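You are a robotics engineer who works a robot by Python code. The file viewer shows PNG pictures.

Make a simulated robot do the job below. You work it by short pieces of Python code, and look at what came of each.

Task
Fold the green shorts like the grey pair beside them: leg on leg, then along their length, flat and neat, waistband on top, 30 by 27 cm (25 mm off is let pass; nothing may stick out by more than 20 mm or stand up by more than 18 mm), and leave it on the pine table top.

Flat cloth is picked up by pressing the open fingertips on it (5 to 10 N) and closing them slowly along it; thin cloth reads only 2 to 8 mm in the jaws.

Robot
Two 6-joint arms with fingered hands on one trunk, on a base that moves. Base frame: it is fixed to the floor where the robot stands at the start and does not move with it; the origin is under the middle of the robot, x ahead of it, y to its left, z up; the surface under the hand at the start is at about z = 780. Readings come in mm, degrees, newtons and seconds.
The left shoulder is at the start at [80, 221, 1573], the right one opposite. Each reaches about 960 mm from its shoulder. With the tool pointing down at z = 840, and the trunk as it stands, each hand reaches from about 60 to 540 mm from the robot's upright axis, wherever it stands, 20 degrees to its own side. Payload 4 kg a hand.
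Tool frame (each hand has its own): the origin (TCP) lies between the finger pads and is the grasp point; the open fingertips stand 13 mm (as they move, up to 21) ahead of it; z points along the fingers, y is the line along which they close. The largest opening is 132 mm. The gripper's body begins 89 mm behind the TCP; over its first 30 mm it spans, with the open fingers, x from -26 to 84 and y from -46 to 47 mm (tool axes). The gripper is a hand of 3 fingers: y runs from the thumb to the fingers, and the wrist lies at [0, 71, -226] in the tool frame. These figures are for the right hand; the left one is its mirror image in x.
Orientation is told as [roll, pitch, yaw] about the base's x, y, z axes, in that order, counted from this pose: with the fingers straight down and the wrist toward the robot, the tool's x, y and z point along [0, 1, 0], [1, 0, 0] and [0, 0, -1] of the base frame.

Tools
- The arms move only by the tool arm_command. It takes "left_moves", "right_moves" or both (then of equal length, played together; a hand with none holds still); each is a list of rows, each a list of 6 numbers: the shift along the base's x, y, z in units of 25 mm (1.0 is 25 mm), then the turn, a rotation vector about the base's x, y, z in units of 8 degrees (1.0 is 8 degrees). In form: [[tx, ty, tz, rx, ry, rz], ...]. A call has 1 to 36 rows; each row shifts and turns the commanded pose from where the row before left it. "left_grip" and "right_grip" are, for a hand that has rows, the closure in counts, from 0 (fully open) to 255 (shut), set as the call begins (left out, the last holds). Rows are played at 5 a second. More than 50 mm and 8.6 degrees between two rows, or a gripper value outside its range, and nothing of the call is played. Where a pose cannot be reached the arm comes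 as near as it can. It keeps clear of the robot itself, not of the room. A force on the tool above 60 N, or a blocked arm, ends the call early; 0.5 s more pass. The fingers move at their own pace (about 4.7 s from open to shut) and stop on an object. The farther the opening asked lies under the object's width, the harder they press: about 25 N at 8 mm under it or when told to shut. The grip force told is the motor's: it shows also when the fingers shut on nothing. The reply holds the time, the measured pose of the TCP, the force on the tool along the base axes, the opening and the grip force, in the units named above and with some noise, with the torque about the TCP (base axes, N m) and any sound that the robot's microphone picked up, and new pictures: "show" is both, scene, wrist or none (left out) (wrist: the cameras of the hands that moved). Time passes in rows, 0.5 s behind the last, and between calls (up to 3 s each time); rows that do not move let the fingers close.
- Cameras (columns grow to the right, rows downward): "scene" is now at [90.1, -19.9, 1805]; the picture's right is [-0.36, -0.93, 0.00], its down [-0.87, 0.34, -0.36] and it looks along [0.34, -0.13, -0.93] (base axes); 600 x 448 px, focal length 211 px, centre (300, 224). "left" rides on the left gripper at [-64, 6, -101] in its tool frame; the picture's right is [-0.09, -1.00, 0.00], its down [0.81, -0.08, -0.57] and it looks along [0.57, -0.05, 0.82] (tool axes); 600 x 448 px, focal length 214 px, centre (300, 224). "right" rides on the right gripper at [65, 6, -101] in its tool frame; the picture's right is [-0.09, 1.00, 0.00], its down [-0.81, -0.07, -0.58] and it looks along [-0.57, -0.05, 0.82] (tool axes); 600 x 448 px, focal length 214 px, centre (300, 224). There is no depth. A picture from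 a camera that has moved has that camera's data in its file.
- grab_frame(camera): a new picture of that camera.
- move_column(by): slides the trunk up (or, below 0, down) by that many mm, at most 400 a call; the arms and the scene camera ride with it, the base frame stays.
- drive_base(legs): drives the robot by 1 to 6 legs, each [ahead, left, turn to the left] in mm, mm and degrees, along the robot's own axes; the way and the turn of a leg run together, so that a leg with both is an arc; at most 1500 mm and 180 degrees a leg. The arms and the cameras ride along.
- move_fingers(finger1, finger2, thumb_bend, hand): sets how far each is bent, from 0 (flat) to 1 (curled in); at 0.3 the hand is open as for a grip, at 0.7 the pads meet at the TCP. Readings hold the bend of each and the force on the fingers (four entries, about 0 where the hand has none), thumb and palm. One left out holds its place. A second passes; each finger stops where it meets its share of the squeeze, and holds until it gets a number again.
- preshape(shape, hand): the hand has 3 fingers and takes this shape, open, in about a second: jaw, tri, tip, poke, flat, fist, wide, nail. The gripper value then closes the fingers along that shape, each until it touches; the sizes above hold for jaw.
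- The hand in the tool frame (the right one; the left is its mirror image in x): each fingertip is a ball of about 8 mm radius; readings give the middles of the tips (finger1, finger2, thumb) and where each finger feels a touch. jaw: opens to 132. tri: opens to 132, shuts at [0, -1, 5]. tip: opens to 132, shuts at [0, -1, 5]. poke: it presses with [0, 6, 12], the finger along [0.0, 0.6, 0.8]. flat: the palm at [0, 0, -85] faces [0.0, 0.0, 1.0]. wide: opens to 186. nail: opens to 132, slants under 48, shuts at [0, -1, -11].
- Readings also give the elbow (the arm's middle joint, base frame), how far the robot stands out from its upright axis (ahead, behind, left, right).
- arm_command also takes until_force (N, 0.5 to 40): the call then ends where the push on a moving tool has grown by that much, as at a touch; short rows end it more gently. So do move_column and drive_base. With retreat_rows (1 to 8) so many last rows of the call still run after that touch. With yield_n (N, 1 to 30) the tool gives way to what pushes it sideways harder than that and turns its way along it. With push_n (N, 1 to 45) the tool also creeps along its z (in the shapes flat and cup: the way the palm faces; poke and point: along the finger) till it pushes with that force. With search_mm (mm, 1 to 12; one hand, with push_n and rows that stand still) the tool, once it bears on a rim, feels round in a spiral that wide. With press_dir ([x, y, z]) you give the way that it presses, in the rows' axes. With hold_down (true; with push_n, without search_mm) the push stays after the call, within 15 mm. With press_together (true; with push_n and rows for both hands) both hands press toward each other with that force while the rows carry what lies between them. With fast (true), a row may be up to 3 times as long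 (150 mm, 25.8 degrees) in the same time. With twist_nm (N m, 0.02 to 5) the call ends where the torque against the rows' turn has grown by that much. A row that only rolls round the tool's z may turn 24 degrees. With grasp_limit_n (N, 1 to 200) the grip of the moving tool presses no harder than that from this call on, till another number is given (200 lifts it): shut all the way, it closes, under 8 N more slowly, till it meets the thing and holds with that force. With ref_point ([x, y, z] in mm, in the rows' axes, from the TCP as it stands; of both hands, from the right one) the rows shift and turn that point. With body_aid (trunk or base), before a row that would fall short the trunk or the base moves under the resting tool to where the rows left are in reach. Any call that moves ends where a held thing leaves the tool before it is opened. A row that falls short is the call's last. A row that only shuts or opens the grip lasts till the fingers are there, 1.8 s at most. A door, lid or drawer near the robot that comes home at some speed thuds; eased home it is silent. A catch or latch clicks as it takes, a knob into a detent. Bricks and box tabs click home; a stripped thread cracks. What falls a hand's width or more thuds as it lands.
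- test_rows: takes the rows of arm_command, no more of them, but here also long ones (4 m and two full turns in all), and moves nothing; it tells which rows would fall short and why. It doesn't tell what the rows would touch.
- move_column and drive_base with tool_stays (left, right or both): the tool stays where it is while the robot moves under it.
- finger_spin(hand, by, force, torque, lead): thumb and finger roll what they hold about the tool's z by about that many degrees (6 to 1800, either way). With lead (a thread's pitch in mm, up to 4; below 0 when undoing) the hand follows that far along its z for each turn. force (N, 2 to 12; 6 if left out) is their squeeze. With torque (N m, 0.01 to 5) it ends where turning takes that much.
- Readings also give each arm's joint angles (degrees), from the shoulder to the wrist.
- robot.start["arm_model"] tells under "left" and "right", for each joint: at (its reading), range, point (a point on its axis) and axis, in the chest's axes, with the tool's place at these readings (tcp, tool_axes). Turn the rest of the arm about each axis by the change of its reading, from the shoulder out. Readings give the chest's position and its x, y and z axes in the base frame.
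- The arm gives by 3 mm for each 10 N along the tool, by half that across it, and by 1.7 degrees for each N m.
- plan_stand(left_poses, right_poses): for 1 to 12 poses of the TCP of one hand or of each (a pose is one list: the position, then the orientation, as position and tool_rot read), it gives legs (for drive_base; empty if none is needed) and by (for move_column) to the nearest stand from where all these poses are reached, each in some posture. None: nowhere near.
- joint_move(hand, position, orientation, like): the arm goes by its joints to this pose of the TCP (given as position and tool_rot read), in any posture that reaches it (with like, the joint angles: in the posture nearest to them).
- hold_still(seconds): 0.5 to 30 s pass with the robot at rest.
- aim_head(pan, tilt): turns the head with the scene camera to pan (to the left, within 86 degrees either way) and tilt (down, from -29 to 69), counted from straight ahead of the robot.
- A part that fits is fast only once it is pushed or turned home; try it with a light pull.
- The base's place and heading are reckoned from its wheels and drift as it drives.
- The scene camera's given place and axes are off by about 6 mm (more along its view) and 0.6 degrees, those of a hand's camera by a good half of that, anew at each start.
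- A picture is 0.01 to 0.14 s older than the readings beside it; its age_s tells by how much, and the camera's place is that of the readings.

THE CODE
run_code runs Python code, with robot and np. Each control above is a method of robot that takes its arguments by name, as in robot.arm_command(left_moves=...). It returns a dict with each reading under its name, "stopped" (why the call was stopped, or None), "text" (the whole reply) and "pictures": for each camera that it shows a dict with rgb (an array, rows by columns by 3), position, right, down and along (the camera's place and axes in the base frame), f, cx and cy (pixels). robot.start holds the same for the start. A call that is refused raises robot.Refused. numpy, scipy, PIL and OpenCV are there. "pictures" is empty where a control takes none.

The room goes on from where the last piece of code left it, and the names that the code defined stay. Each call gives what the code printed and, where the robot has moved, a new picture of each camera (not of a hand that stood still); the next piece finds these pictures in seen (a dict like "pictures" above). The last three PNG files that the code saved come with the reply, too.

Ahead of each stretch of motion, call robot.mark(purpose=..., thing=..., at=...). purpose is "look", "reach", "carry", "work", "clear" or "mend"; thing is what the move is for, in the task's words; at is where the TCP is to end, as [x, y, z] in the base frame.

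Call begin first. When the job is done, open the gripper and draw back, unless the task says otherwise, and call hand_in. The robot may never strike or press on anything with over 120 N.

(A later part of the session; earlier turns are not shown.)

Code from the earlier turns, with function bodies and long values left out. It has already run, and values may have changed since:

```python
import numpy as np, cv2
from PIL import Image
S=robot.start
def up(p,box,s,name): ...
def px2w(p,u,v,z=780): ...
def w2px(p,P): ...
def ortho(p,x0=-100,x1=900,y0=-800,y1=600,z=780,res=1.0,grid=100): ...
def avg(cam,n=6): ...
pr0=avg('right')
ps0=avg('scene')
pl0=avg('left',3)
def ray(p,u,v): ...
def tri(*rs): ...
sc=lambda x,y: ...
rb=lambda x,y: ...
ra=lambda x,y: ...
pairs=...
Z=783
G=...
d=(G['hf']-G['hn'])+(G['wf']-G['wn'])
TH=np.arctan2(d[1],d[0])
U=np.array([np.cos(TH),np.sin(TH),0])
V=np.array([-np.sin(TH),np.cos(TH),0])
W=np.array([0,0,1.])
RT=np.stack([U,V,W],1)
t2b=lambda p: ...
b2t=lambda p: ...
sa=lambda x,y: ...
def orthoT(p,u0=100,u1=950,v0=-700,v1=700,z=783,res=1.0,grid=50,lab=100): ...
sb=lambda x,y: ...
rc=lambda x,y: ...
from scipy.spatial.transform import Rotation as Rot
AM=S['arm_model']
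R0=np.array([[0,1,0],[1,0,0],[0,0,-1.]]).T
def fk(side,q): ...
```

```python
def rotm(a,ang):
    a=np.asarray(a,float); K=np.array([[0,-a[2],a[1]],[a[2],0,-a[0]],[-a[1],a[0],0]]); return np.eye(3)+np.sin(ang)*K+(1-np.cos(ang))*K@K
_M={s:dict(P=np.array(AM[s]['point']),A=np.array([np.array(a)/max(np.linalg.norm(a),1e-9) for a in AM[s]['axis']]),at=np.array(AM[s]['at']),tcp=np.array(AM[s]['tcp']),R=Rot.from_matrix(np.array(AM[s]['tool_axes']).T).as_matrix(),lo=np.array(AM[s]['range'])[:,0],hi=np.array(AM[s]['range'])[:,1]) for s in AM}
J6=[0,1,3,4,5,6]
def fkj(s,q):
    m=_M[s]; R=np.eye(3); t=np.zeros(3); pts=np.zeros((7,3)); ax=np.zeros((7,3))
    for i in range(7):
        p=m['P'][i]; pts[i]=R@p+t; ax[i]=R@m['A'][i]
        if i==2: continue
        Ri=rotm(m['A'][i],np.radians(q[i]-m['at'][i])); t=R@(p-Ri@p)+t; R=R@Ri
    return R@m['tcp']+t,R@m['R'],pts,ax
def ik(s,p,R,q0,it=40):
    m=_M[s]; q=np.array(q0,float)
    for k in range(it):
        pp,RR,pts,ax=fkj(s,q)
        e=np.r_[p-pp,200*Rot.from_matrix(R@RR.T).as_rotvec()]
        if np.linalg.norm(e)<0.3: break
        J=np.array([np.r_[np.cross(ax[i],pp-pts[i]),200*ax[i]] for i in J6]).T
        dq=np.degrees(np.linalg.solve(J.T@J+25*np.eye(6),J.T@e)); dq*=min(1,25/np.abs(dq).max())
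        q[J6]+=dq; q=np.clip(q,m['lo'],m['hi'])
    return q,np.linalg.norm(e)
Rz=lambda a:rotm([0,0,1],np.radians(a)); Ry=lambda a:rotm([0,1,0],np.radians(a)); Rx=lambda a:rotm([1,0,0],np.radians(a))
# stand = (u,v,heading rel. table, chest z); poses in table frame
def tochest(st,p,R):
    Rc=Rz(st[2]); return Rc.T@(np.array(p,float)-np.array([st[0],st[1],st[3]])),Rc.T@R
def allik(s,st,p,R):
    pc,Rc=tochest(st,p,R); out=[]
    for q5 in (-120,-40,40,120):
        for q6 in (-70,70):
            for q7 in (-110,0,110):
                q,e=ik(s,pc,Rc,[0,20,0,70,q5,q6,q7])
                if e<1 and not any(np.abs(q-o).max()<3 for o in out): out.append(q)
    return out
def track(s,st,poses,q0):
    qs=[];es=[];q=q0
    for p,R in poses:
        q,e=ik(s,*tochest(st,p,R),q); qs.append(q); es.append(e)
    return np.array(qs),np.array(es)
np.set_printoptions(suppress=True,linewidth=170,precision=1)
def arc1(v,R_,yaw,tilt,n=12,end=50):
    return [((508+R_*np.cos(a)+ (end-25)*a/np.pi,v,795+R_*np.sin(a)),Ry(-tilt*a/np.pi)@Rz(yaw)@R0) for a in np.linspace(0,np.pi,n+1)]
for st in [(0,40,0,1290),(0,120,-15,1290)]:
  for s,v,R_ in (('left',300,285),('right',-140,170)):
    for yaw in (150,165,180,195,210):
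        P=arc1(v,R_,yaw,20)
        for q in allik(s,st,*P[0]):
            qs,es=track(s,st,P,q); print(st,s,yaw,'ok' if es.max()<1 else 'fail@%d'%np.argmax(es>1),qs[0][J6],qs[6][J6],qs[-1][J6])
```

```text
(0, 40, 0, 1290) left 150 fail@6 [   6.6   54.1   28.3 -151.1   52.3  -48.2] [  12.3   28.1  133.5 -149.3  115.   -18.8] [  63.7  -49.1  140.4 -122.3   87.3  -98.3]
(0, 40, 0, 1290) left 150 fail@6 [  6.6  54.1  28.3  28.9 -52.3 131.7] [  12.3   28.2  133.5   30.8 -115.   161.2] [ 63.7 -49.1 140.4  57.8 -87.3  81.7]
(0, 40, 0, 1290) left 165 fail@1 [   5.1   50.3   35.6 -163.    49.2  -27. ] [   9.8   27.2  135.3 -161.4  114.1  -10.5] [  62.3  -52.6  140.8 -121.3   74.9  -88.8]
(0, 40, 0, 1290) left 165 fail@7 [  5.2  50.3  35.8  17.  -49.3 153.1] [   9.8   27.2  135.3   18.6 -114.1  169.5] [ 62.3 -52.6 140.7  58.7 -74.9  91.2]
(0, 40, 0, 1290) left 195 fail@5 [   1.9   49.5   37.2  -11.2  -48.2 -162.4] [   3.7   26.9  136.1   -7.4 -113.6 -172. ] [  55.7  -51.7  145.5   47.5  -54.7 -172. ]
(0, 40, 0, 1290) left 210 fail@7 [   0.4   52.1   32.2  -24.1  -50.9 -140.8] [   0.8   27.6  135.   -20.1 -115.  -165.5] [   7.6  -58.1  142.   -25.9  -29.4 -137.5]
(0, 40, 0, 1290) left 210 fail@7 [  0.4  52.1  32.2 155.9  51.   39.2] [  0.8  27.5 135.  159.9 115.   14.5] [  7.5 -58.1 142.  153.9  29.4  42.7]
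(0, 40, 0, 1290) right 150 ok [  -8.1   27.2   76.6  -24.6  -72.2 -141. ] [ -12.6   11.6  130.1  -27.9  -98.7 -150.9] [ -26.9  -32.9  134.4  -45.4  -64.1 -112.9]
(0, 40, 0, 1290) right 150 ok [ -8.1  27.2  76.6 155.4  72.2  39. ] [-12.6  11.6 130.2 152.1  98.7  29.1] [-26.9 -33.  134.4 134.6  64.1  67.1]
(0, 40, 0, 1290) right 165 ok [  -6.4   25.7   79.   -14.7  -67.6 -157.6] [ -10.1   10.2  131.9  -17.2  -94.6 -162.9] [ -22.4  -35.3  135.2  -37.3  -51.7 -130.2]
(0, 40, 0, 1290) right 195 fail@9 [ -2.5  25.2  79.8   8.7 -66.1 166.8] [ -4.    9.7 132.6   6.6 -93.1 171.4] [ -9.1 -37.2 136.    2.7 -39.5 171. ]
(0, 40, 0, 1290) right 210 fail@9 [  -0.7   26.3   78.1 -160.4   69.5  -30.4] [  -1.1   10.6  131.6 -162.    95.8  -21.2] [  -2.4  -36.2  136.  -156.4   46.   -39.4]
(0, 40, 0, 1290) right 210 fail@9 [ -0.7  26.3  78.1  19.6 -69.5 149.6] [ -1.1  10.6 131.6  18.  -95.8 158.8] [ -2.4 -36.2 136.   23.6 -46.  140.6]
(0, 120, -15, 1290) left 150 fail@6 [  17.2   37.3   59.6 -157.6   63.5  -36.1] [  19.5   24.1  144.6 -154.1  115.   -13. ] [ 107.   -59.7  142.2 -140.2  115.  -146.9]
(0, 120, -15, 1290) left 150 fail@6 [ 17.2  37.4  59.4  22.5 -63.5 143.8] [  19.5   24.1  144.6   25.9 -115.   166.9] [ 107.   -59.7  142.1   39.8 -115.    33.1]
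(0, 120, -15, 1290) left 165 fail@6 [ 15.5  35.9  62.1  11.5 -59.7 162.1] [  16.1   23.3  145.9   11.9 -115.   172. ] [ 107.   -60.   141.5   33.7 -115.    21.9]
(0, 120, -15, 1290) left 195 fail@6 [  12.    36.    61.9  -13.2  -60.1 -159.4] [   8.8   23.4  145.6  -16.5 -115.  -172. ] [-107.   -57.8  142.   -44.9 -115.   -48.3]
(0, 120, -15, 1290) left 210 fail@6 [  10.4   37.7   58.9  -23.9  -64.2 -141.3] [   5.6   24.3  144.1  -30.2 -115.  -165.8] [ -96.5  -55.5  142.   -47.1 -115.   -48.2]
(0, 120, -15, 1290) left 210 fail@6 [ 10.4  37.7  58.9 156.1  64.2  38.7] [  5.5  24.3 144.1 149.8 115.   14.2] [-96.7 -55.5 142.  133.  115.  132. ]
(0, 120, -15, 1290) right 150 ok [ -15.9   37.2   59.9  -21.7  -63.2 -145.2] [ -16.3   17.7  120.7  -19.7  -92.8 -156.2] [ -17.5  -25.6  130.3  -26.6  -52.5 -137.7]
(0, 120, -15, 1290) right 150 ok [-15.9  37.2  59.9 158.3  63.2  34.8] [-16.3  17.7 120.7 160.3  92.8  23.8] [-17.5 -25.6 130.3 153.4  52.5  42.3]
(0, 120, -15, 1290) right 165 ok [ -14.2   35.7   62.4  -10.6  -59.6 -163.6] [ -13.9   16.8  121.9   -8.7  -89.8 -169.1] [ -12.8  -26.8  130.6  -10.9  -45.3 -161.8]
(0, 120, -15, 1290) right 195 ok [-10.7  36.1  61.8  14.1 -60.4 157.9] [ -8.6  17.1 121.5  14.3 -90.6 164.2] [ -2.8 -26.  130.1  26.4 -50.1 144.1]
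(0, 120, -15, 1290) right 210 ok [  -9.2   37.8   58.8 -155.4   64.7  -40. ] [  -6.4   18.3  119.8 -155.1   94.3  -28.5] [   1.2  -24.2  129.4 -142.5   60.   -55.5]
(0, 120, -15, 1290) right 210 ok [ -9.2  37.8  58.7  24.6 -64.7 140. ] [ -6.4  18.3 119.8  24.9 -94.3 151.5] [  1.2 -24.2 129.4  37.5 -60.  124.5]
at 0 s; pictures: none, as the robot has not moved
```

```python
def pose(u,v,z,yaw,tilt=0): return (np.array([u,v,z],float),Ry(-tilt)@Rz(yaw)@R0)
def interp(a,b,n):
    rv=Rot.from_matrix(b[1]@a[1].T).as_rotvec()
    return [(a[0]+(b[0]-a[0])*t,Rot.from_rotvec(rv*t).as_matrix()@a[1]) for t in np.linspace(0,1,n+1)[1:]]
def chain(keys,n=4):
    out=[keys[0]]
    for a,b in zip(keys,keys[1:]): out+=interp(a,b,n)
    return out
for zc in (1310,1340):
 for hd in (0,-6):
  for s,v,yaw,Rr,u0 in (('left',296,172,268,789),('right',-136,168,150,668)):
    st=(0,-5,hd,zc); D=180
    h=np.sqrt(Rr**2-(D/2)**2)
    K1=[pose(u0-10,v,870,yaw),pose(u0,v,800,yaw),pose(u0-22,v,795,yaw),pose(508+Rr*.75,v,790+Rr*.66,yaw,10),pose(508+D/2,v,790+h,yaw,20)]
    K2=[pose(508-D/2,v,790+h,yaw,20),pose(508-Rr*.75,v,790+Rr*.66,yaw,30),pose(508-Rr,v,805,yaw,35),pose(508-Rr-10,v,803,yaw,0),pose(508-Rr-80,v,803,yaw,0)]
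    q0=[q for q in allik(s,st,*K1[0]) if abs(q[4])<90]
    if not q0: print(zc,hd,s,'none'); continue
    qs,es=track(s,st,chain(K1),q0[0]); qs2,es2=track(s,(-D,-5,hd,zc),chain(K2),qs[-1])
    print(zc,hd,s,es.max().round(1),es2.max().round(1)); print(np.r_[qs[::4],qs2[::4]][:,J6].T)
```

```text
1310 0 left 0.3 0.1
[[  8.2   8.1   8.3   9.8  13.5  13.5  20.9  30.1  19.   25.1]
 [ 46.   50.8  43.7  31.9  19.9  19.9 -10.5 -31.2 -13.8 -24.6]
 [ 53.1  32.2  44.7  92.7 125.1 125.1 140.7 124.1 125.4 133.4]
 [ 11.8  14.5  13.5  13.   16.7  16.7  27.3  61.5  17.5  21.3]
 [-60.9 -45.2 -50.6 -76.4 -86.9 -86.9 -65.3 -39.5 -75.6 -74.9]
 [161.7 157.2 158.7 164.3 165.9 165.9 153.8 109.8 154.2 147.6]]
1310 0 right 0.0 0.2
[[ -11.6  -11.4  -11.9  -13.6  -15.5  -15.5  -17.9  -20.9  -15.4  -18.6]
 [  25.6   24.7   21.1   15.3    7.5    7.5   -2.9  -13.2    4.1   -5.9]
 [  88.6   78.    82.7  104.9  115.4  115.4  118.7  111.7  107.1  118.1]
 [ -15.3  -16.2  -16.4  -18.6  -22.7  -22.7  -31.1  -50.   -17.8  -19.6]
 [ -77.3  -66.2  -67.4  -73.9  -67.5  -67.5  -52.9  -37.4  -75.4  -77.3]
 [-158.  -155.  -154.8 -156.2 -153.2 -153.2 -143.9 -121.1 -153.7 -151.1]]
1310 -6 left 0.2 0.3
[[ 15.3  15.2  15.5  17.3  21.7  21.7  30.9  42.7  28.5  36.3]
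 [ 41.5  43.8  38.5  29.1  17.8  17.8 -13.3 -33.5 -16.7 -27.4]
 [ 61.3  45.4  54.1  97.5 128.7 128.7 143.1 125.2 127.7 135.1]
 [ 12.2  14.   13.7  13.9  18.6  18.6  31.2  66.   19.6  24.2]
 [-64.8 -51.5 -54.9 -78.7 -88.8 -88.8 -66.5 -44.9 -76.2 -75.8]
 [161.3 157.8 158.5 163.6 165.2 165.2 150.7 104.  150.8 142.5]]
1310 -6 right 0.1 0.1
[[ -17.8  -17.6  -18.1  -19.7  -21.5  -21.5  -23.7  -26.5  -21.4  -24.4]
 [  29.3   28.9   25.1   18.7   10.9   10.9    0.8   -9.5    7.7   -2.2]
 [  82.5   71.3   76.5   99.9  110.9  110.9  114.7  108.3  102.7  114.3]
 [ -15.6  -16.6  -16.7  -18.8  -22.9  -22.9  -31.1  -49.2  -17.9  -19.5]
 [ -75.1  -63.9  -65.4  -72.4  -66.5  -66.5  -52.5  -37.4  -74.6  -77.2]
 [-157.2 -154.  -153.9 -155.6 -152.8 -152.8 -143.8 -122.  -153.4 -151.3]]
1340 0 left 1.6 0.2
[[  8.2   8.1   8.3   9.8  13.5  13.5  20.9  30.1  19.   25.1]
 [ 45.9  56.8  45.6  29.8  16.3  16.3 -13.4 -30.8 -14.9 -25.5]
 [ 48.2  15.   36.1  90.7 123.7 123.7 137.4 118.8 121.2 128.9]
 [ 12.5  18.2  15.1  13.2  16.9  16.9  28.9  66.9  18.   21.9]
 [-56.1 -34.4 -44.1 -72.5 -82.2 -82.2 -59.9 -37.4 -70.6 -69.9]
 [160.4 152.4 156.4 163.3 164.4 164.4 150.5 102.8 152.5 145.5]]
1340 0 right 0.1 0.2
[[ -11.6  -11.4  -11.9  -13.6  -15.5  -15.5  -17.9  -20.9  -15.4  -18.6]
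 [  24.3   24.4   20.7   13.6    5.6    5.6   -4.3  -13.2    3.1   -7. ]
 [  85.4   73.6   78.3  101.9  112.3  112.3  114.9  106.7  103.2  114.1]
 [ -15.6  -16.9  -17.   -19.1  -23.6  -23.6  -33.3  -55.5  -18.2  -20.1]
 [ -73.   -61.6  -62.8  -69.5  -62.9  -62.9  -48.5  -34.4  -70.7  -72.5]
 [-156.8 -153.4 -153.3 -154.6 -151.1 -151.1 -140.4 -114.3 -152.1 -149.3]]
1340 -6 left 0.2 0.2
[[ 15.3  15.2  15.5  17.3  21.7  21.7  31.   42.7  28.5  36.3]
 [ 41.   45.5  39.3  27.   14.   14.  -16.3 -32.9 -17.8 -28.2]
 [ 57.1  37.2  47.7  95.5 127.3 127.3 139.7 119.9 123.5 130.5]
 [ 12.7  15.5  14.7  14.2  18.7  18.7  32.8  70.6  20.1  24.9]
 [-60.3 -45.2 -49.5 -74.7 -83.9 -83.9 -61.1 -43.2 -71.1 -70.9]
 [160.2 155.6 156.7 162.6 163.5 163.5 146.9  97.6 148.9 140.2]]
1340 -6 right 0.1 0.2
[[ -17.8  -17.6  -18.1  -19.7  -21.5  -21.5  -23.7  -26.5  -21.4  -24.4]
 [  28.2   28.8   24.9   17.1    9.1    9.1   -0.6   -9.5    6.8   -3.3]
 [  79.3   66.6   72.    96.9  107.8  107.8  111.   103.3   98.8  110.3]
 [ -15.9  -17.4  -17.5  -19.4  -23.8  -23.8  -33.3  -54.7  -18.3  -19.9]
 [ -70.8  -59.2  -60.7  -68.1  -62.   -62.   -48.3  -34.3  -70.   -72.4]
 [-156.  -152.4 -152.3 -154.  -150.6 -150.6 -140.3 -115.2 -151.8 -149.5]]
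at 0 s; pictures: none, as the robot has not moved
```

```python
LAST={'r':S}
def keep(r): LAST['r']=r; return r
def rpy2R(a): return Rz(a[2])@Ry(a[1])@Rx(a[0])@R0
def cur(s,r=None):
    r=r or LAST['r']; return b2t(r[s+'_position']),RT.T@rpy2R(r[s+'_tool_rot'])
def stand(r=None):
    r=r or LAST['r']; c=b2t(r['chest position']); a=np.array(r['chest axes'])[0]
    return (c[0],c[1],np.degrees(np.arctan2(a[1],a[0])-TH),c[2])
def rows(start,path):
    out=[];p,R=start
    for q,Q in path:
        out.append([*(t2b(q-p)/25),*(np.degrees(t2b(Rot.from_matrix(Q@R.T).as_rotvec()))/8)]); p,R=q,Q
    return [[float(x) for x in r] for r in out]
def ease(n):
    t=np.linspace(0,1,n+1)[1:]; return 0.5*t+0.5*(3*t**2-2*t**3)
def show(r=None,sides=('left','right')):
    r=r or LAST['r']; print('t',r['time'],'stopped',r['stopped'],'stand',np.round(stand(r),1))
    for s in sides:
        p,R=cur(s,r); y=R[:,1]; z=R[:,2]
        print(s,'uvz',p.round(1),'yaw %.1f'%np.degrees(np.arctan2(y[1],y[0])),'zaxis',np.round(z*57.3,1),'F',b2t(r[s+'_contact_force']).round(1),'T',r[s+'_torque'],'w',r[s+'_width'],'g',r[s+'_grasp_force'])
        print('    q',r[s+'_joint angles'],'bend',r[s+'_bend'],'ff',r[s+'_finger forces'],'tips',r[s+'_fingertips'])
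def check(s,path,st=None):
    qs,es=track(s,st or stand(),path,LAST['r'][s+'_joint angles'])
    print(s,'err',es.round(0).max(),'at',np.nonzero(es>1)[0],'min',qs.min(0)[J6],'max',qs.max(0)[J6],'step',np.abs(np.diff(qs,axis=0)).max().round(1) if len(qs)>1 else 0); return qs
robot.mark(purpose='reach',thing='green shorts, far leg',at=t2b([789,296,800]).tolist())
r=keep(robot.drive_base(legs=[[0,0,-19]])); show()
```

```text
t 1.6 stopped None stand [   5.     2.3   -1.9 1573. ]
left uvz [462.2 580.3 975.1] yaw -1.9 zaxis [ -0.1   0.  -57.3] F [-0.3 -0.6  0.2] T [0.08, -0.09, 0.0] w 132.0 g 0.0
    q [40.9, 32.4, 0.0, 51.6, -27.3, -113.7, -45.2] bend [0.3, 0.3, 0.3] ff [0.0, 0.0, 0.0, 0.0, 0.0, 0.1] tips [[-11.9, 74.1, 5.2], [12.0, 74.1, 5.1], [0.3, -75.1, 3.8]]
right uvz [ 602.  -317.6  976.8] yaw -2.2 zaxis [ -0.2  -0.3 -57.3] F [-0.3 -0.6 -0.1] T [0.07, -0.09, -0.02] w 132.0 g 0.1
    q [7.4, 42.6, 0.0, 33.5, -5.3, -115.8, -7.6] bend [0.3, 0.3, 0.3] ff [0.0, 0.0, 0.0, 0.1, 0.0, 0.1] tips [[12.1, 73.8, 4.8], [-12.3, 74.3, 5.0], [-0.6, -75.2, 3.8]]
at 2 s; pictures: scene, right, left
```

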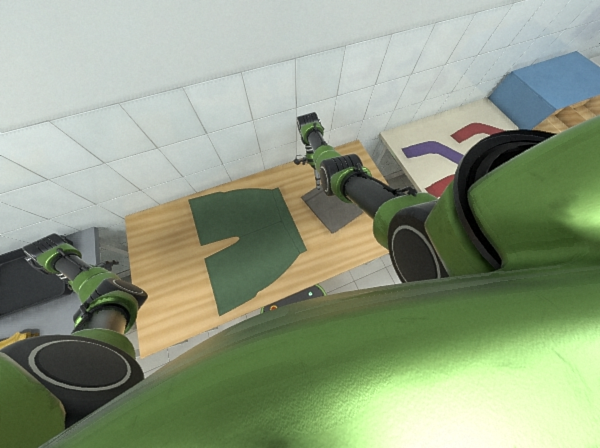

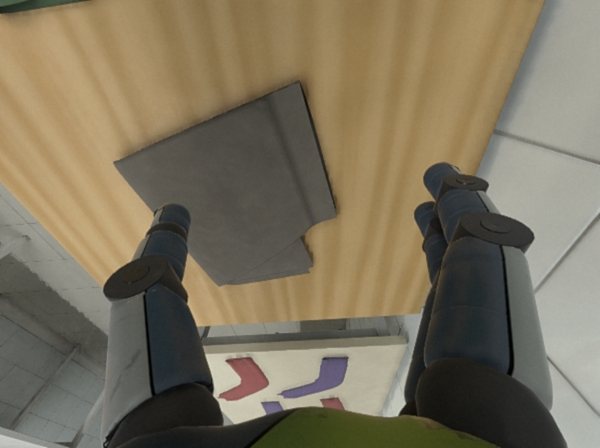

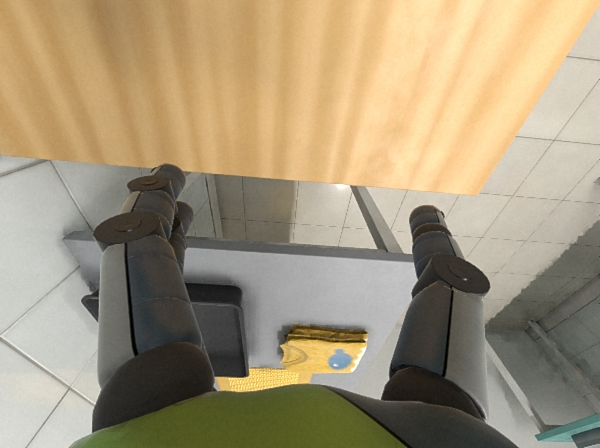

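```python
pr1=avg('right'); ps1=avg('scene'); pl1=avg('left',3)
Image.fromarray(orthoT(pr1,250,880,-720,-130,z=790,res=0.6)).save('a.png')
Image.fromarray(orthoT(ps1)).save('b.png')
def turnpath(s,goal,yaw1,n):
    p,R=cur(s); y0=np.degrees(np.arctan2(R[1,1],R[0,1]))
    return [pose(*(p+(np.array(goal)-p)*t),y0+(yaw1-y0)*t) for t in ease(n)]
PL=turnpath('left',(735,296,960),172,26); PR=turnpath('right',(640,-136,960),168,26)
check('left',PL); check('right',PR)
print(robot.test_rows(left_moves=rows(cur('left'),PL),right_moves=rows(cur('right'),PR))['text'])
```

```text
left err 12.0 at [1 2 3 4 5 6] min [  10.4   33.5   32.6  -24.9 -115.   -40.2] max [ 40.3  42.1  48.   40.7 -39.3 154.1] step 8.8
right err 0.0 at [] min [ -13.4   20.5   30.4  -40.1 -113.9 -149.7] max [  6.6  43.9  67.3  -7.1 -51.9 -10.5] step 6.1
left hand would fall short: row 3, 4, 5 (row 3: joint 5 at its end (1 is at the shoulder); short by 12.0 mm and 5.0 degrees; another posture of the arm reaches the last pose; with body_aid the robot looks for a place from which the rows are in reach)
left fingertips at the last pose, as now bent (base frame): [[727.0, 105.0, 957.0], [716.0, 83.0, 957.0], [856.0, 30.0, 958.0]]
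right fingertips at the last pose, as now bent (base frame): [[498.0, -296.0, 956.0], [509.0, -275.0, 956.0], [633.0, -358.0, 957.0]]
at 2 s; pictures: scene, a.png, b.png
```

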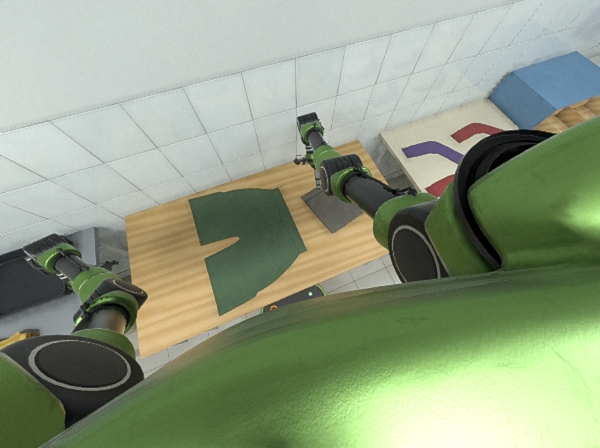

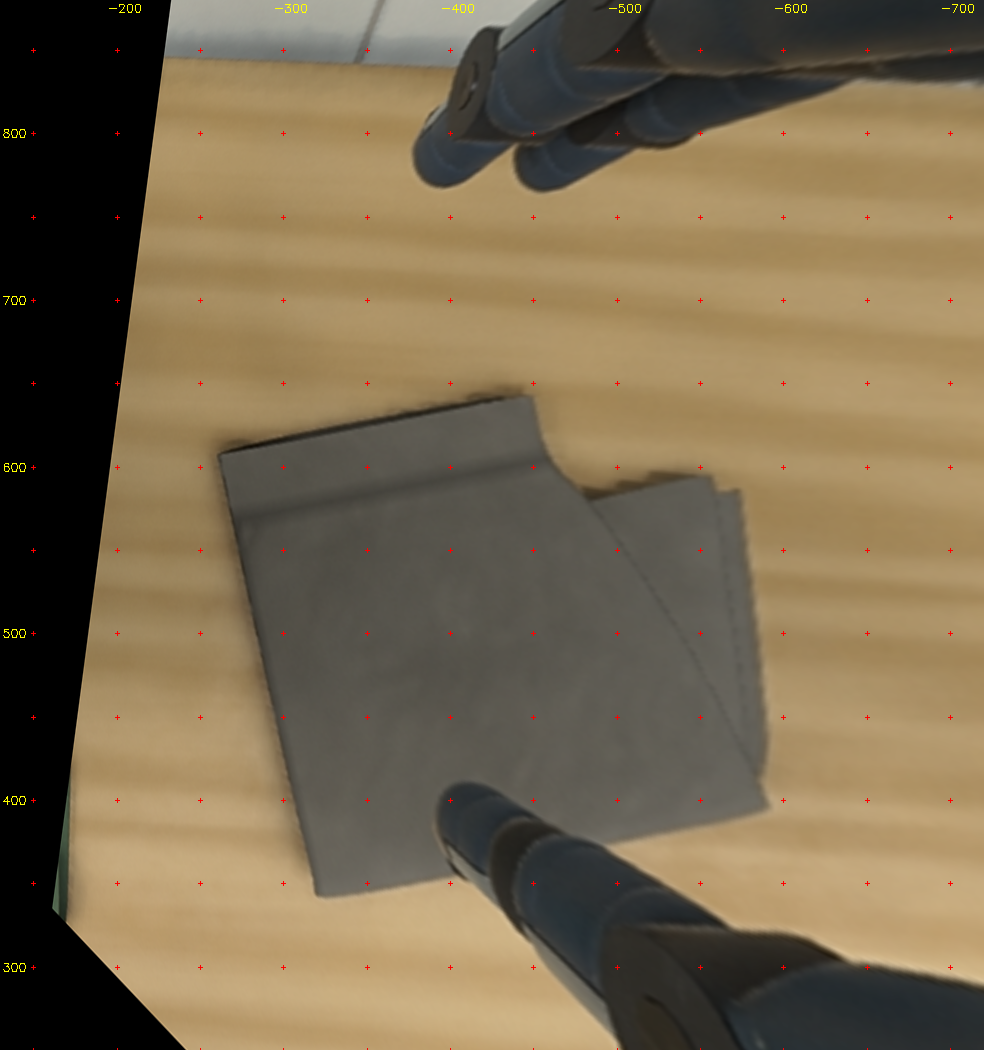

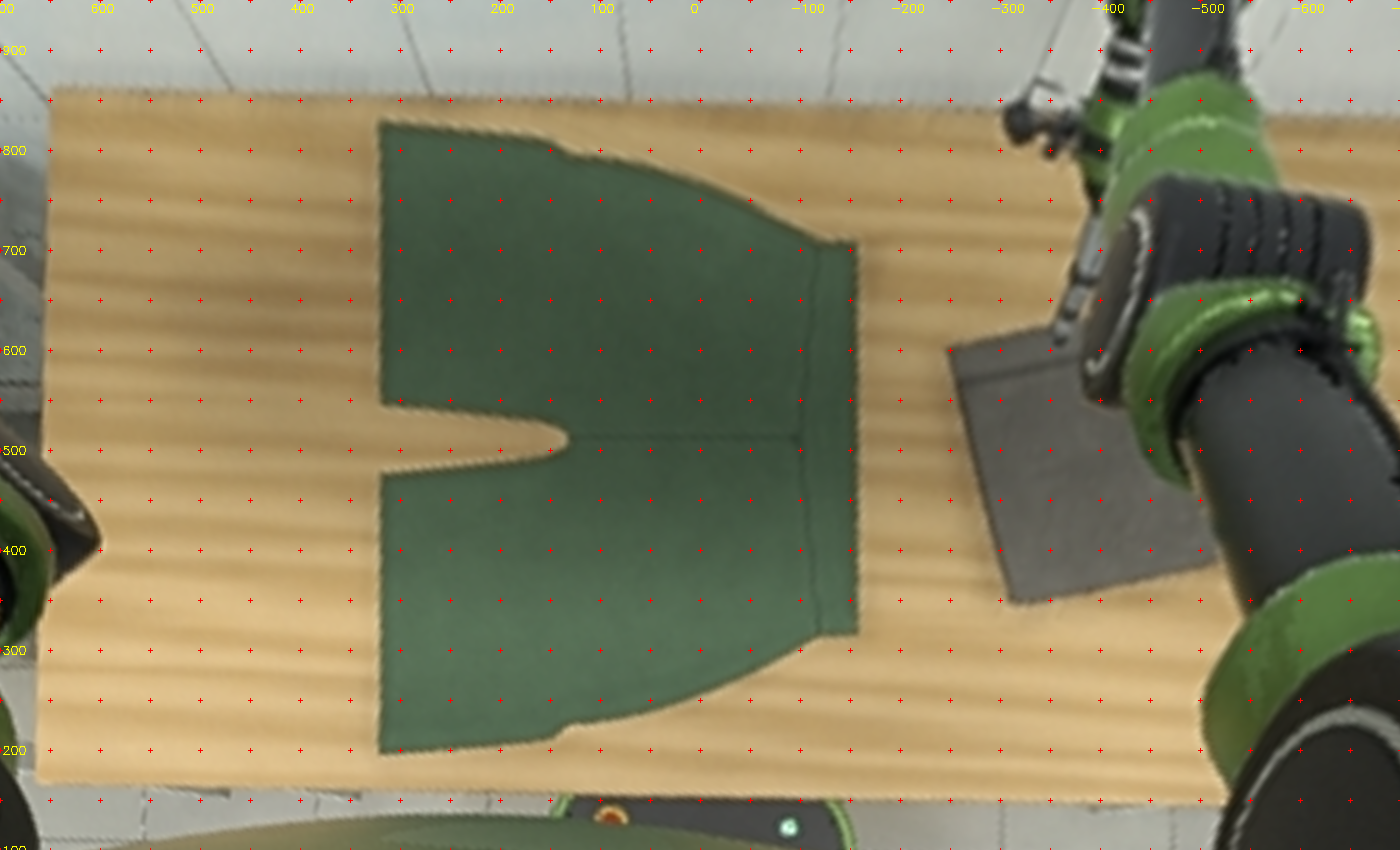

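```python
def turnpath(s,goal,yaw1,n,lag=1.0,zlead=1.0):
    p,R=cur(s); y0=np.degrees(np.arctan2(R[1,1],R[0,1])); g=np.array(goal,float)
    return [pose(*(p+(g-p)*np.array([t**lag,t**lag,1-(1-t)**zlead])),y0+(yaw1-y0)*t) for t in ease(n)]
PL=turnpath('left',(725,296,940),172,26,1.7,5); PR=turnpath('right',(630,-136,940),168,26,1.0,2)
check('left',PL); check('right',PR)
t=robot.test_rows(left_moves=rows(cur('left'),PL),right_moves=rows(cur('right'),PR))['text']; print(t)
if 'short' not in t:
    r=keep(robot.arm_command(left_moves=rows(cur('left'),PL),right_moves=rows(cur('right'),PR),left_grip=165,right_grip=165)); show()
```

```text
left err 0.0 at [] min [  10.6   29.3   27.1  -25.2 -113.6  -40.7] max [ 42.1  42.7  50.   40.8 -36.5 152.4] step 8.9
right err 0.0 at [] min [ -13.6   19.3   29.8  -40.4 -113.6 -148.2] max [  6.6  44.   65.7  -7.1 -49.4 -10.5] step 6.1
every row is in reach
left fingertips at the last pose, as now bent (base frame): [[717.0, 108.0, 937.0], [707.0, 86.0, 937.0], [846.0, 33.0, 938.0]]
right fingertips at the last pose, as now bent (base frame): [[488.0, -292.0, 936.0], [500.0, -271.0, 936.0], [624.0, -355.0, 937.0]]
t 8.2 stopped None stand [   4.9    0.8   -1.9 1573. ]
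left uvz [723.9 295.2 941.6] yaw 172.1 zaxis [ -0.1  -0.2 -57.3] F [-0.6 -0.5  0.7] T [0.05, -0.09, 0.03] w 46.6 g 0.0
    q [10.7, 35.3, 0.0, 40.8, 17.3, -38.6, 153.5] bend [0.56, 0.56, 0.56] ff [0.0, 0.1, 0.0, 0.0, 0.1, 0.0] tips [[-11.7, 31.1, 5.4], [12.3, 30.3, 4.5], [-0.3, -32.9, 4.3]]
right uvz [ 628.1 -136.8  940.9] yaw 168.0 zaxis [ -0.   -0.1 -57.3] F [ 0.   0.2 -0.1] T [-0.04, 0.01, 0.01] w 45.8 g 0.1
    q [-13.7, 18.4, 0.0, 67.7, -19.8, -50.1, -148.4] bend [0.56, 0.56, 0.56] ff [0.1, 0.0, 0.0, 0.1, 0.0, 0.0] tips [[12.5, 30.6, 4.8], [-11.4, 31.1, 5.1], [-0.1, -31.5, 4.2]]
at 8 s; pictures: scene, right, left
```

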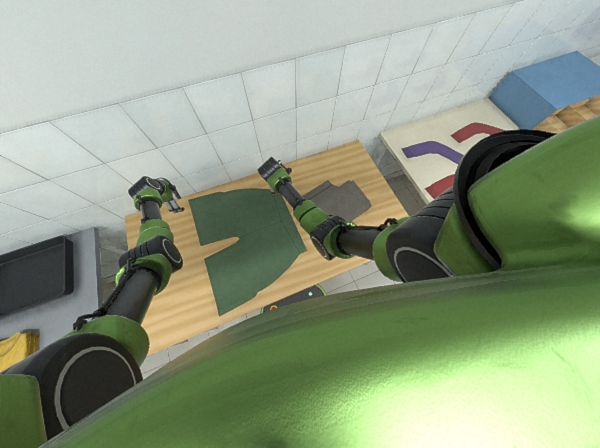

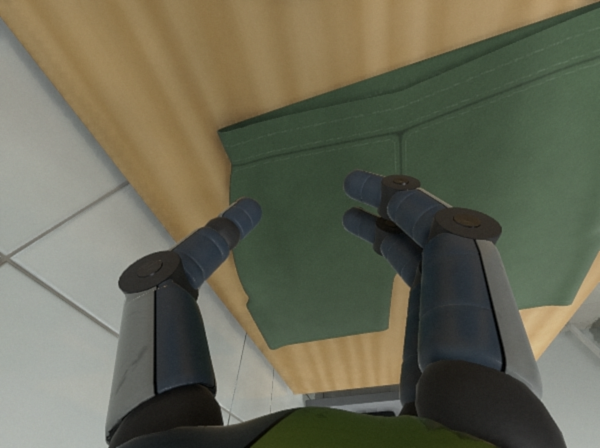

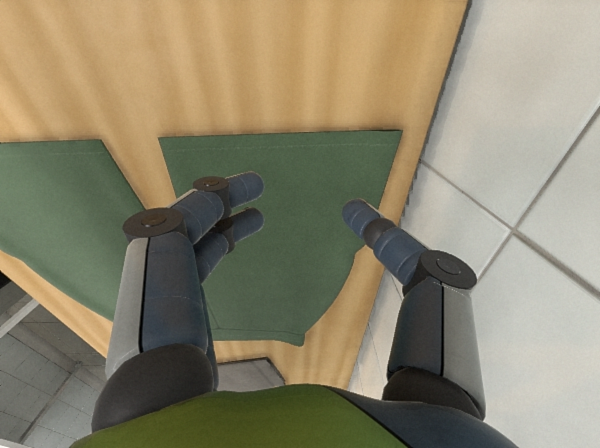

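```python
pr2=avg('right'); ps2=avg('scene'); pl2=avg('left')
def tool_ray_plane(p,s,u,v,xplane):
    o,d=ray(p,u,v); P=np.array(LAST['r'][s+'_position']); R=rpy2R(LAST['r'][s+'_tool_rot'])
    o=R.T@(o-P); d=R.T@d; return (o+d*(xplane-o[0])/d[0]).round(1)
for n,uv,xp in (('disk c',(449,265),-12),('disk out',(477,277),-12),('disk in',(419,260),-12),('link out',(478,400),-11),('tip',(356,213),0),('f disk',(155,222),-23),('f disk out',(123,230),-23),('ftip',(249,185),-12),('ftip2',(249,221),12)):
    print(n,tool_ray_plane(pl2,'left',*uv,xp))
up(pl2,(300,80,600,400),4,'a.png')
a=orthoT(pl2,440,900,0,420,z=783,res=0.6); b=orthoT(pr2,440,900,-260,160,z=783,res=0.6)
Image.fromarray(np.hstack([a,b])).save('b.png')
up(pr2,(0,60,320,400),4,'c.png')
```

```text
disk c [-12.  -54.5 -43.9]
disk out [-12.  -61.8 -49.1]
disk in [-12.  -43.7 -42.3]
link out [-11.  -37.5 -84.5]
tip [  0.  -33.5   8.3]
f disk [-23.   47.8 -45.5]
f disk out [-23.   54.1 -50.5]
ftip [-12.   29.7   8.9]
ftip2 [12.  30.6  8.5]
at 8 s; pictures: a.png, b.png, c.png
```

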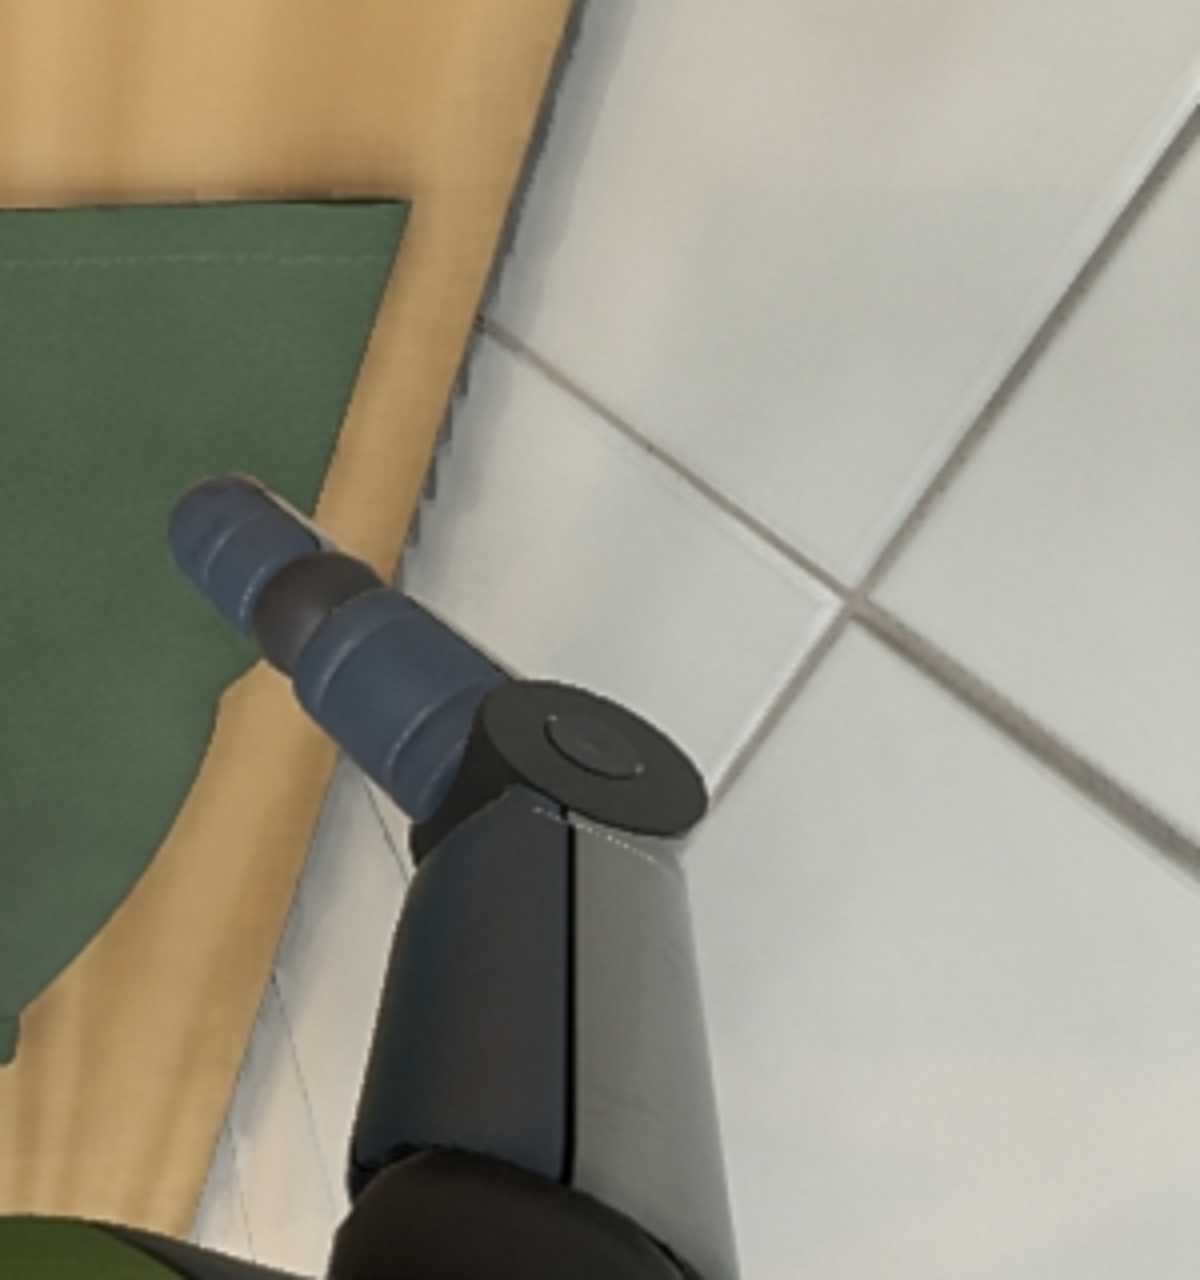

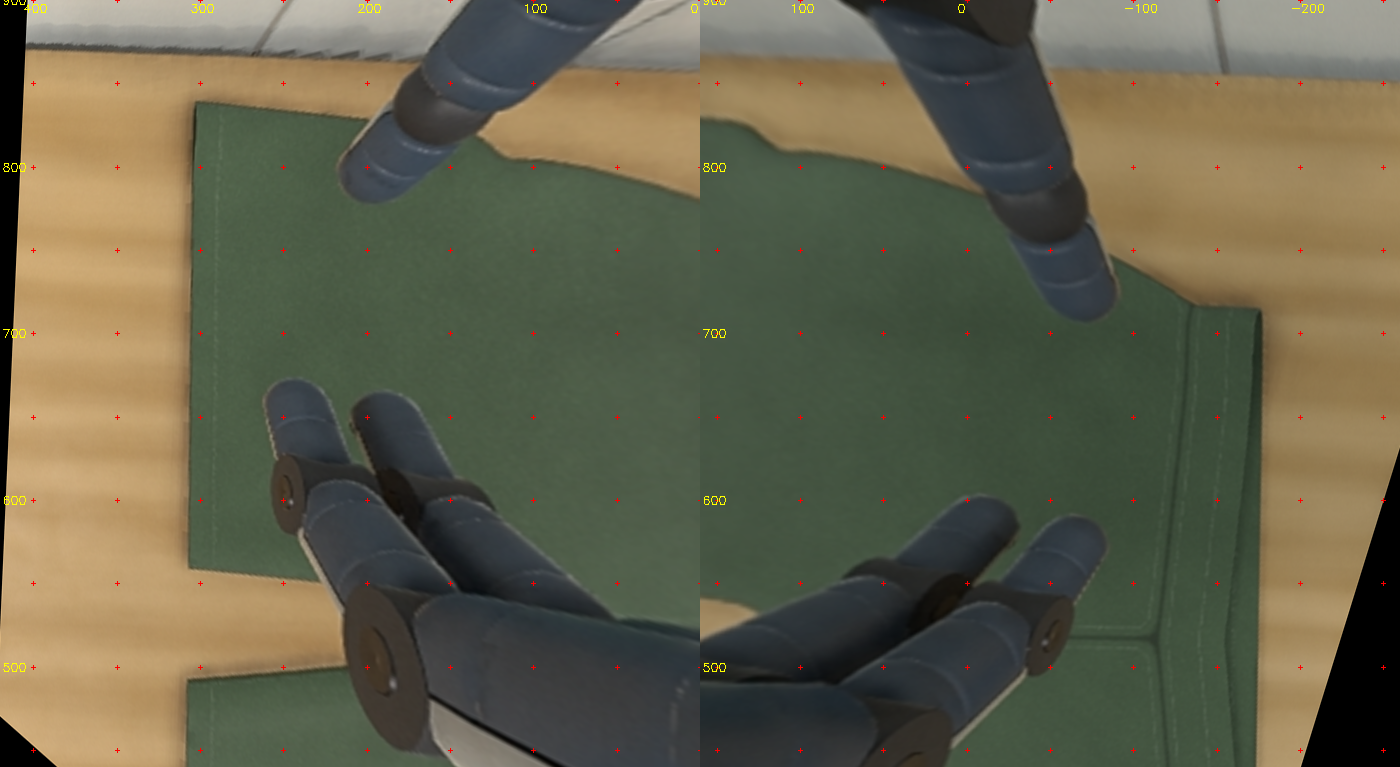

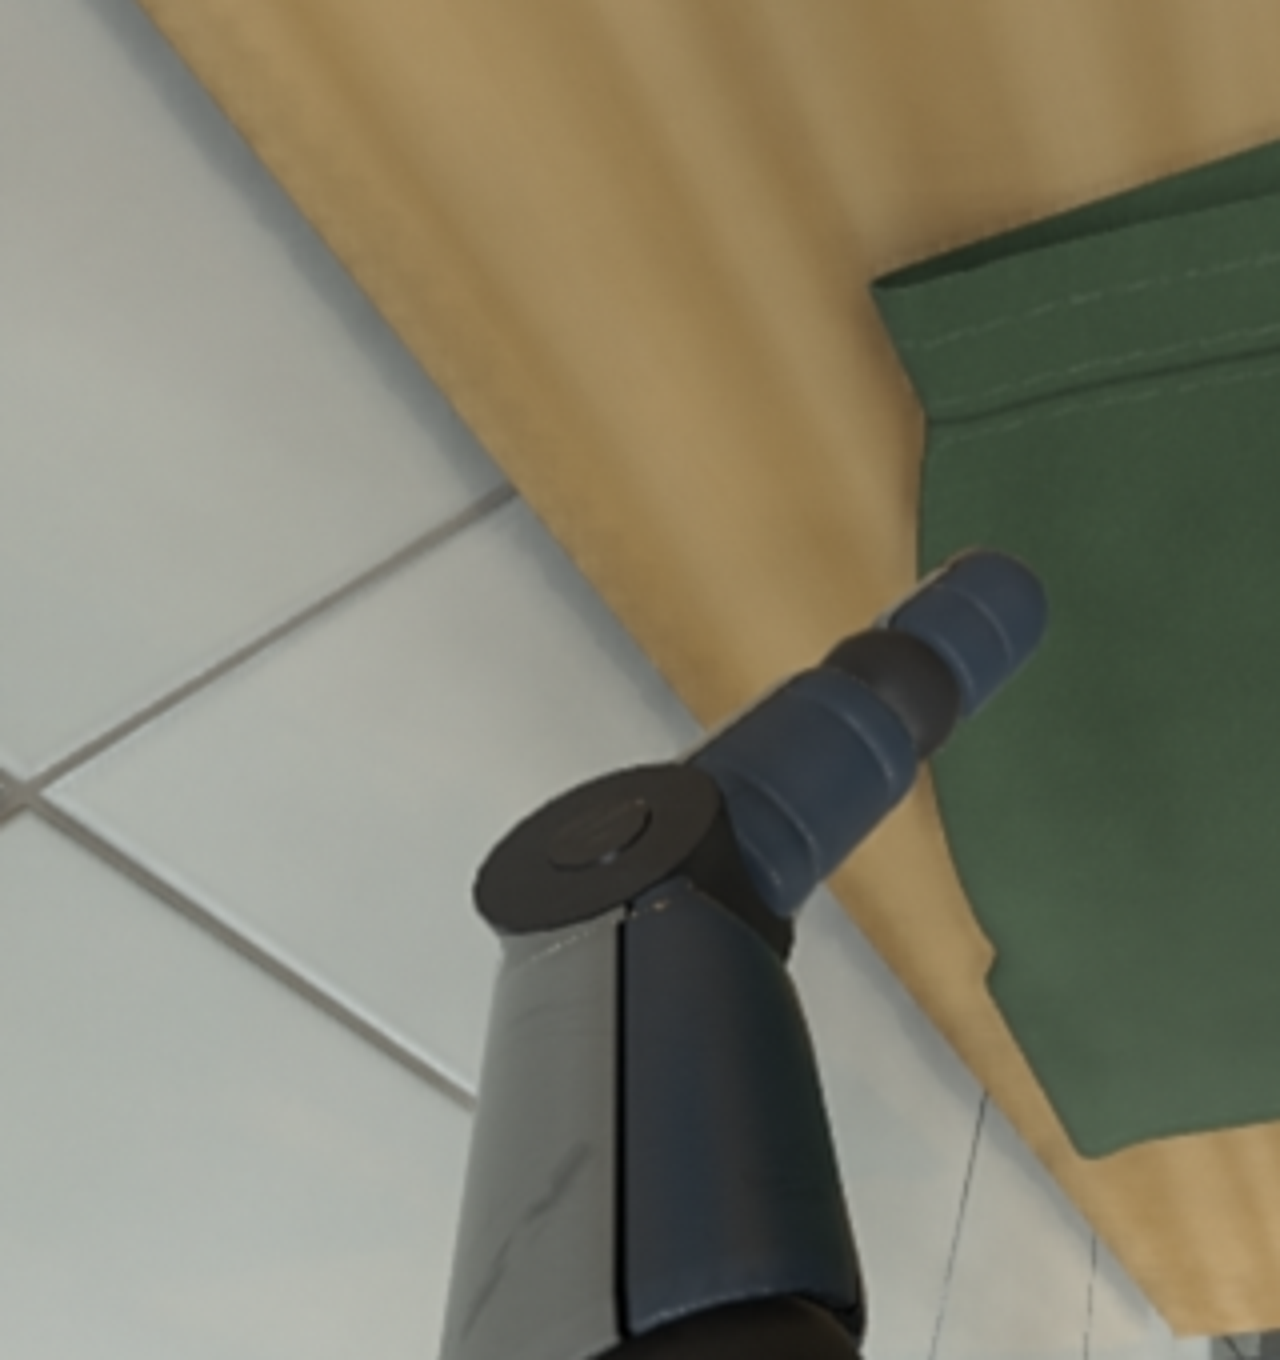

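```python
r=keep(robot.move_column(by=-275,tool_stays='both')); show()
def line(s,goal,n):
    a=cur(s); rv=Rot.from_matrix(goal[1]@a[1].T).as_rotvec()
    return [(a[0]+(goal[0]-a[0])*t,Rot.from_rotvec(rv*t).as_matrix()@a[1]) for t in ease(n)]
def go(L=None,R=None,test=True,**k):
    a={}
    if L is not None: a['left_moves']=rows(cur('left'),L)
    if R is not None: a['right_moves']=rows(cur('right'),R)
    if test:
        t=robot.test_rows(**a)['text']
        if 'every row is in reach' not in t: print(t); raise RuntimeError('short')
    r=keep(robot.arm_command(**a,**k)); show(r,[s for s,x in (('left',L),('right',R)) if x is not None]); return r
if r['stopped'] is None:
    r=go(line('left',pose(782,282,828,175),7),line('right',pose(674,-152,828,170),7))
```

```text
t 12.7 stopped None stand [   4.5    0.7   -1.9 1300. ]
left uvz [722.9 294.4 942.6] yaw 172.1 zaxis [ -0.2  -0.2 -57.3] F [-0.3 -0.9  0.2] T [0.14, -0.09, 0.05] w 46.6 g 0.0
    q [10.6, 37.3, 0.0, 84.2, 10.8, -82.8, 165.9] bend [0.56, 0.56, 0.56] ff [0.0, 0.1, 0.0, 0.1, 0.0, 0.0] tips [[-11.7, 31.1, 5.4], [12.3, 30.3, 4.5], [-0.3, -32.9, 4.3]]
right uvz [ 628.2 -137.1  941.8] yaw 168.0 zaxis [ -0.   -0.1 -57.3] F [-0.5  0.2  0.1] T [-0.04, -0.04, -0.01] w 45.8 g 0.1
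    q [-13.7, 26.9, 0.0, 102.3, -15.1, -91.4, -161.9] bend [0.56, 0.56, 0.56] ff [0.0, 0.0, 0.0, 0.0, 0.0, 0.0] tips [[12.5, 30.6, 4.8], [-11.4, 31.1, 5.1], [-0.1, -31.5, 4.2]]
t 14.6 stopped None stand [   4.9    0.5   -1.9 1300. ]
left uvz [782.  281.6 826.9] yaw 174.8 zaxis [ -0.2  -0.1 -57.3] F [-0.9 -0.6 -0.5] T [0.06, -0.16, 0.05] w 46.6 g 0.1
    q [8.3, 42.5, 0.0, 55.0, 8.7, -58.3, 166.5] bend [0.56, 0.56, 0.56] ff [0.0, 0.0, 0.0, 0.0, 0.0, 0.0] tips [[-11.7, 31.1, 5.4], [12.3, 30.3, 4.5], [-0.3, -32.9, 4.3]]
right uvz [ 673.7 -152.5  827.2] yaw 169.9 zaxis [ -0.3   0.1 -57.3] F [-0.6  0.1  0.6] T [-0.06, -0.07, 0.02] w 45.8 g 0.0
    q [-10.8, 26.1, 0.0, 82.9, -12.7, -71.1, -161.0] bend [0.56, 0.56, 0.56] ff [0.0, 0.1, 0.1, 0.0, 0.0, 0.0] tips [[12.5, 30.6, 4.8], [-11.4, 31.1, 5.1], [-0.1, -31.5, 4.2]]
at 15 s; pictures: scene, right, left
```

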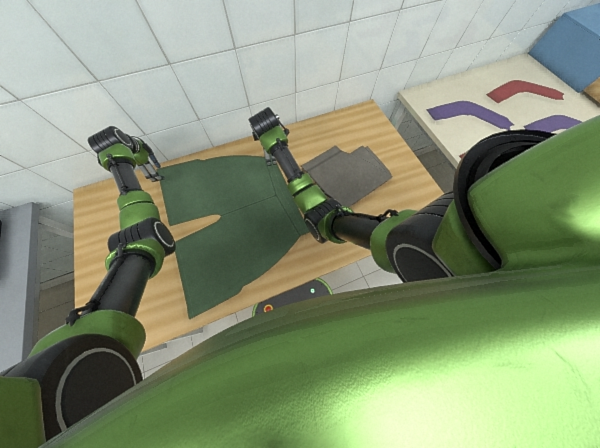

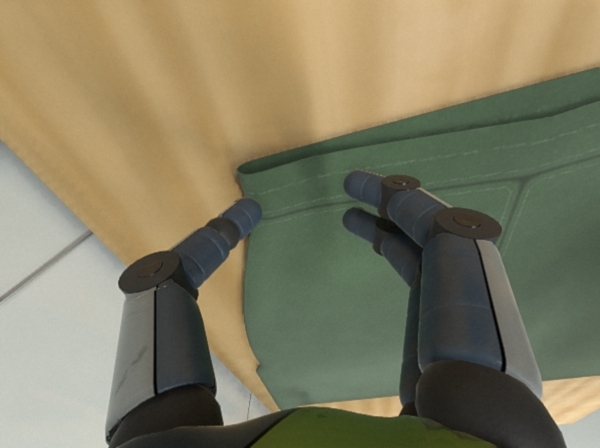

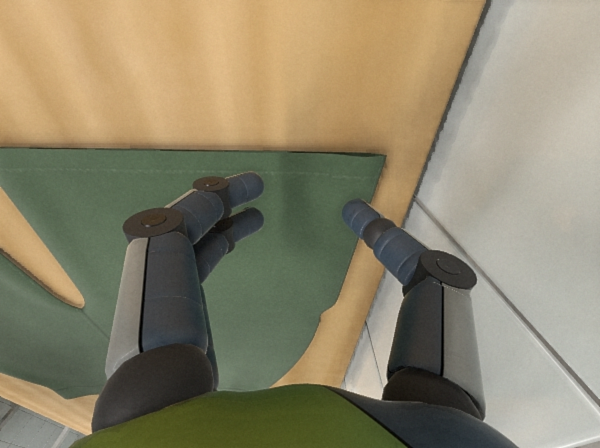

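```python
pr3=avg('right'); ps3=avg('scene'); pl3=avg('left')
def crop(p,c,h=25,s=10):
    return np.array(Image.fromarray(p['rgb']).crop((c[0]-h,c[1]-h,c[0]+h,c[1]+h)).resize((2*h*s,2*h*s),Image.BICUBIC))
Image.fromarray(np.vstack([np.hstack([crop(pl2,(402,130)),crop(pl3,(385,155)),crop(pl3,(415,200))]),np.hstack([crop(pr2,(219,131)),crop(pr3,(240,170)),crop(pr3,(515,180))])])).save('a.png')
# wall: vertical grout line seen in both left pictures
def plane(p,a,b):
    o,d1=ray(p,*a); _,d2=ray(p,*b); n=np.cross(d1,d2); return o,n/np.linalg.norm(n)
(o1,n1),(o2,n2)=plane(pl2,(422,161),(599,298)),plane(pl3,(417,200),(599,401))
for z in (790,850,900):
    print('wall',b2t(np.linalg.solve([n1,n2,W],[n1@o1,n2@o2,z])).round(1))
for nm,a,b in (('hem corner',(pl2,402,130),(pl3,385,155)),('waist corner',(pr2,218.5,131),(pr3,238,170)),('T',(pr2,401,133),(pr3,523,180))):
    P,e=tri(ray(*a),ray(*b)); print(nm,b2t(P).round(1),e)
a=orthoT(pl3,700,900,160,360,z=784,res=0.3,grid=10,lab=50); b=orthoT(pr3,580,780,-240,-40,z=784,res=0.3,grid=10,lab=50)
Image.fromarray(np.hstack([a,b])).save('b.png')
Image.fromarray(orthoT(ps3)).save('c.png')
```

```text
wall [879.9 260.  790. ]
wall [883.6 256.5 850. ]
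wall [886.6 253.5 900. ]
hem corner [836.  304.2 789.6] [0.0, 0.0]
waist corner [ 708.9 -176.1  793.6] [0.2, 0.2]
T [ 515.9 -111.   782.4] [0.7, 0.7]
at 15 s; pictures: a.png, b.png, c.png
```

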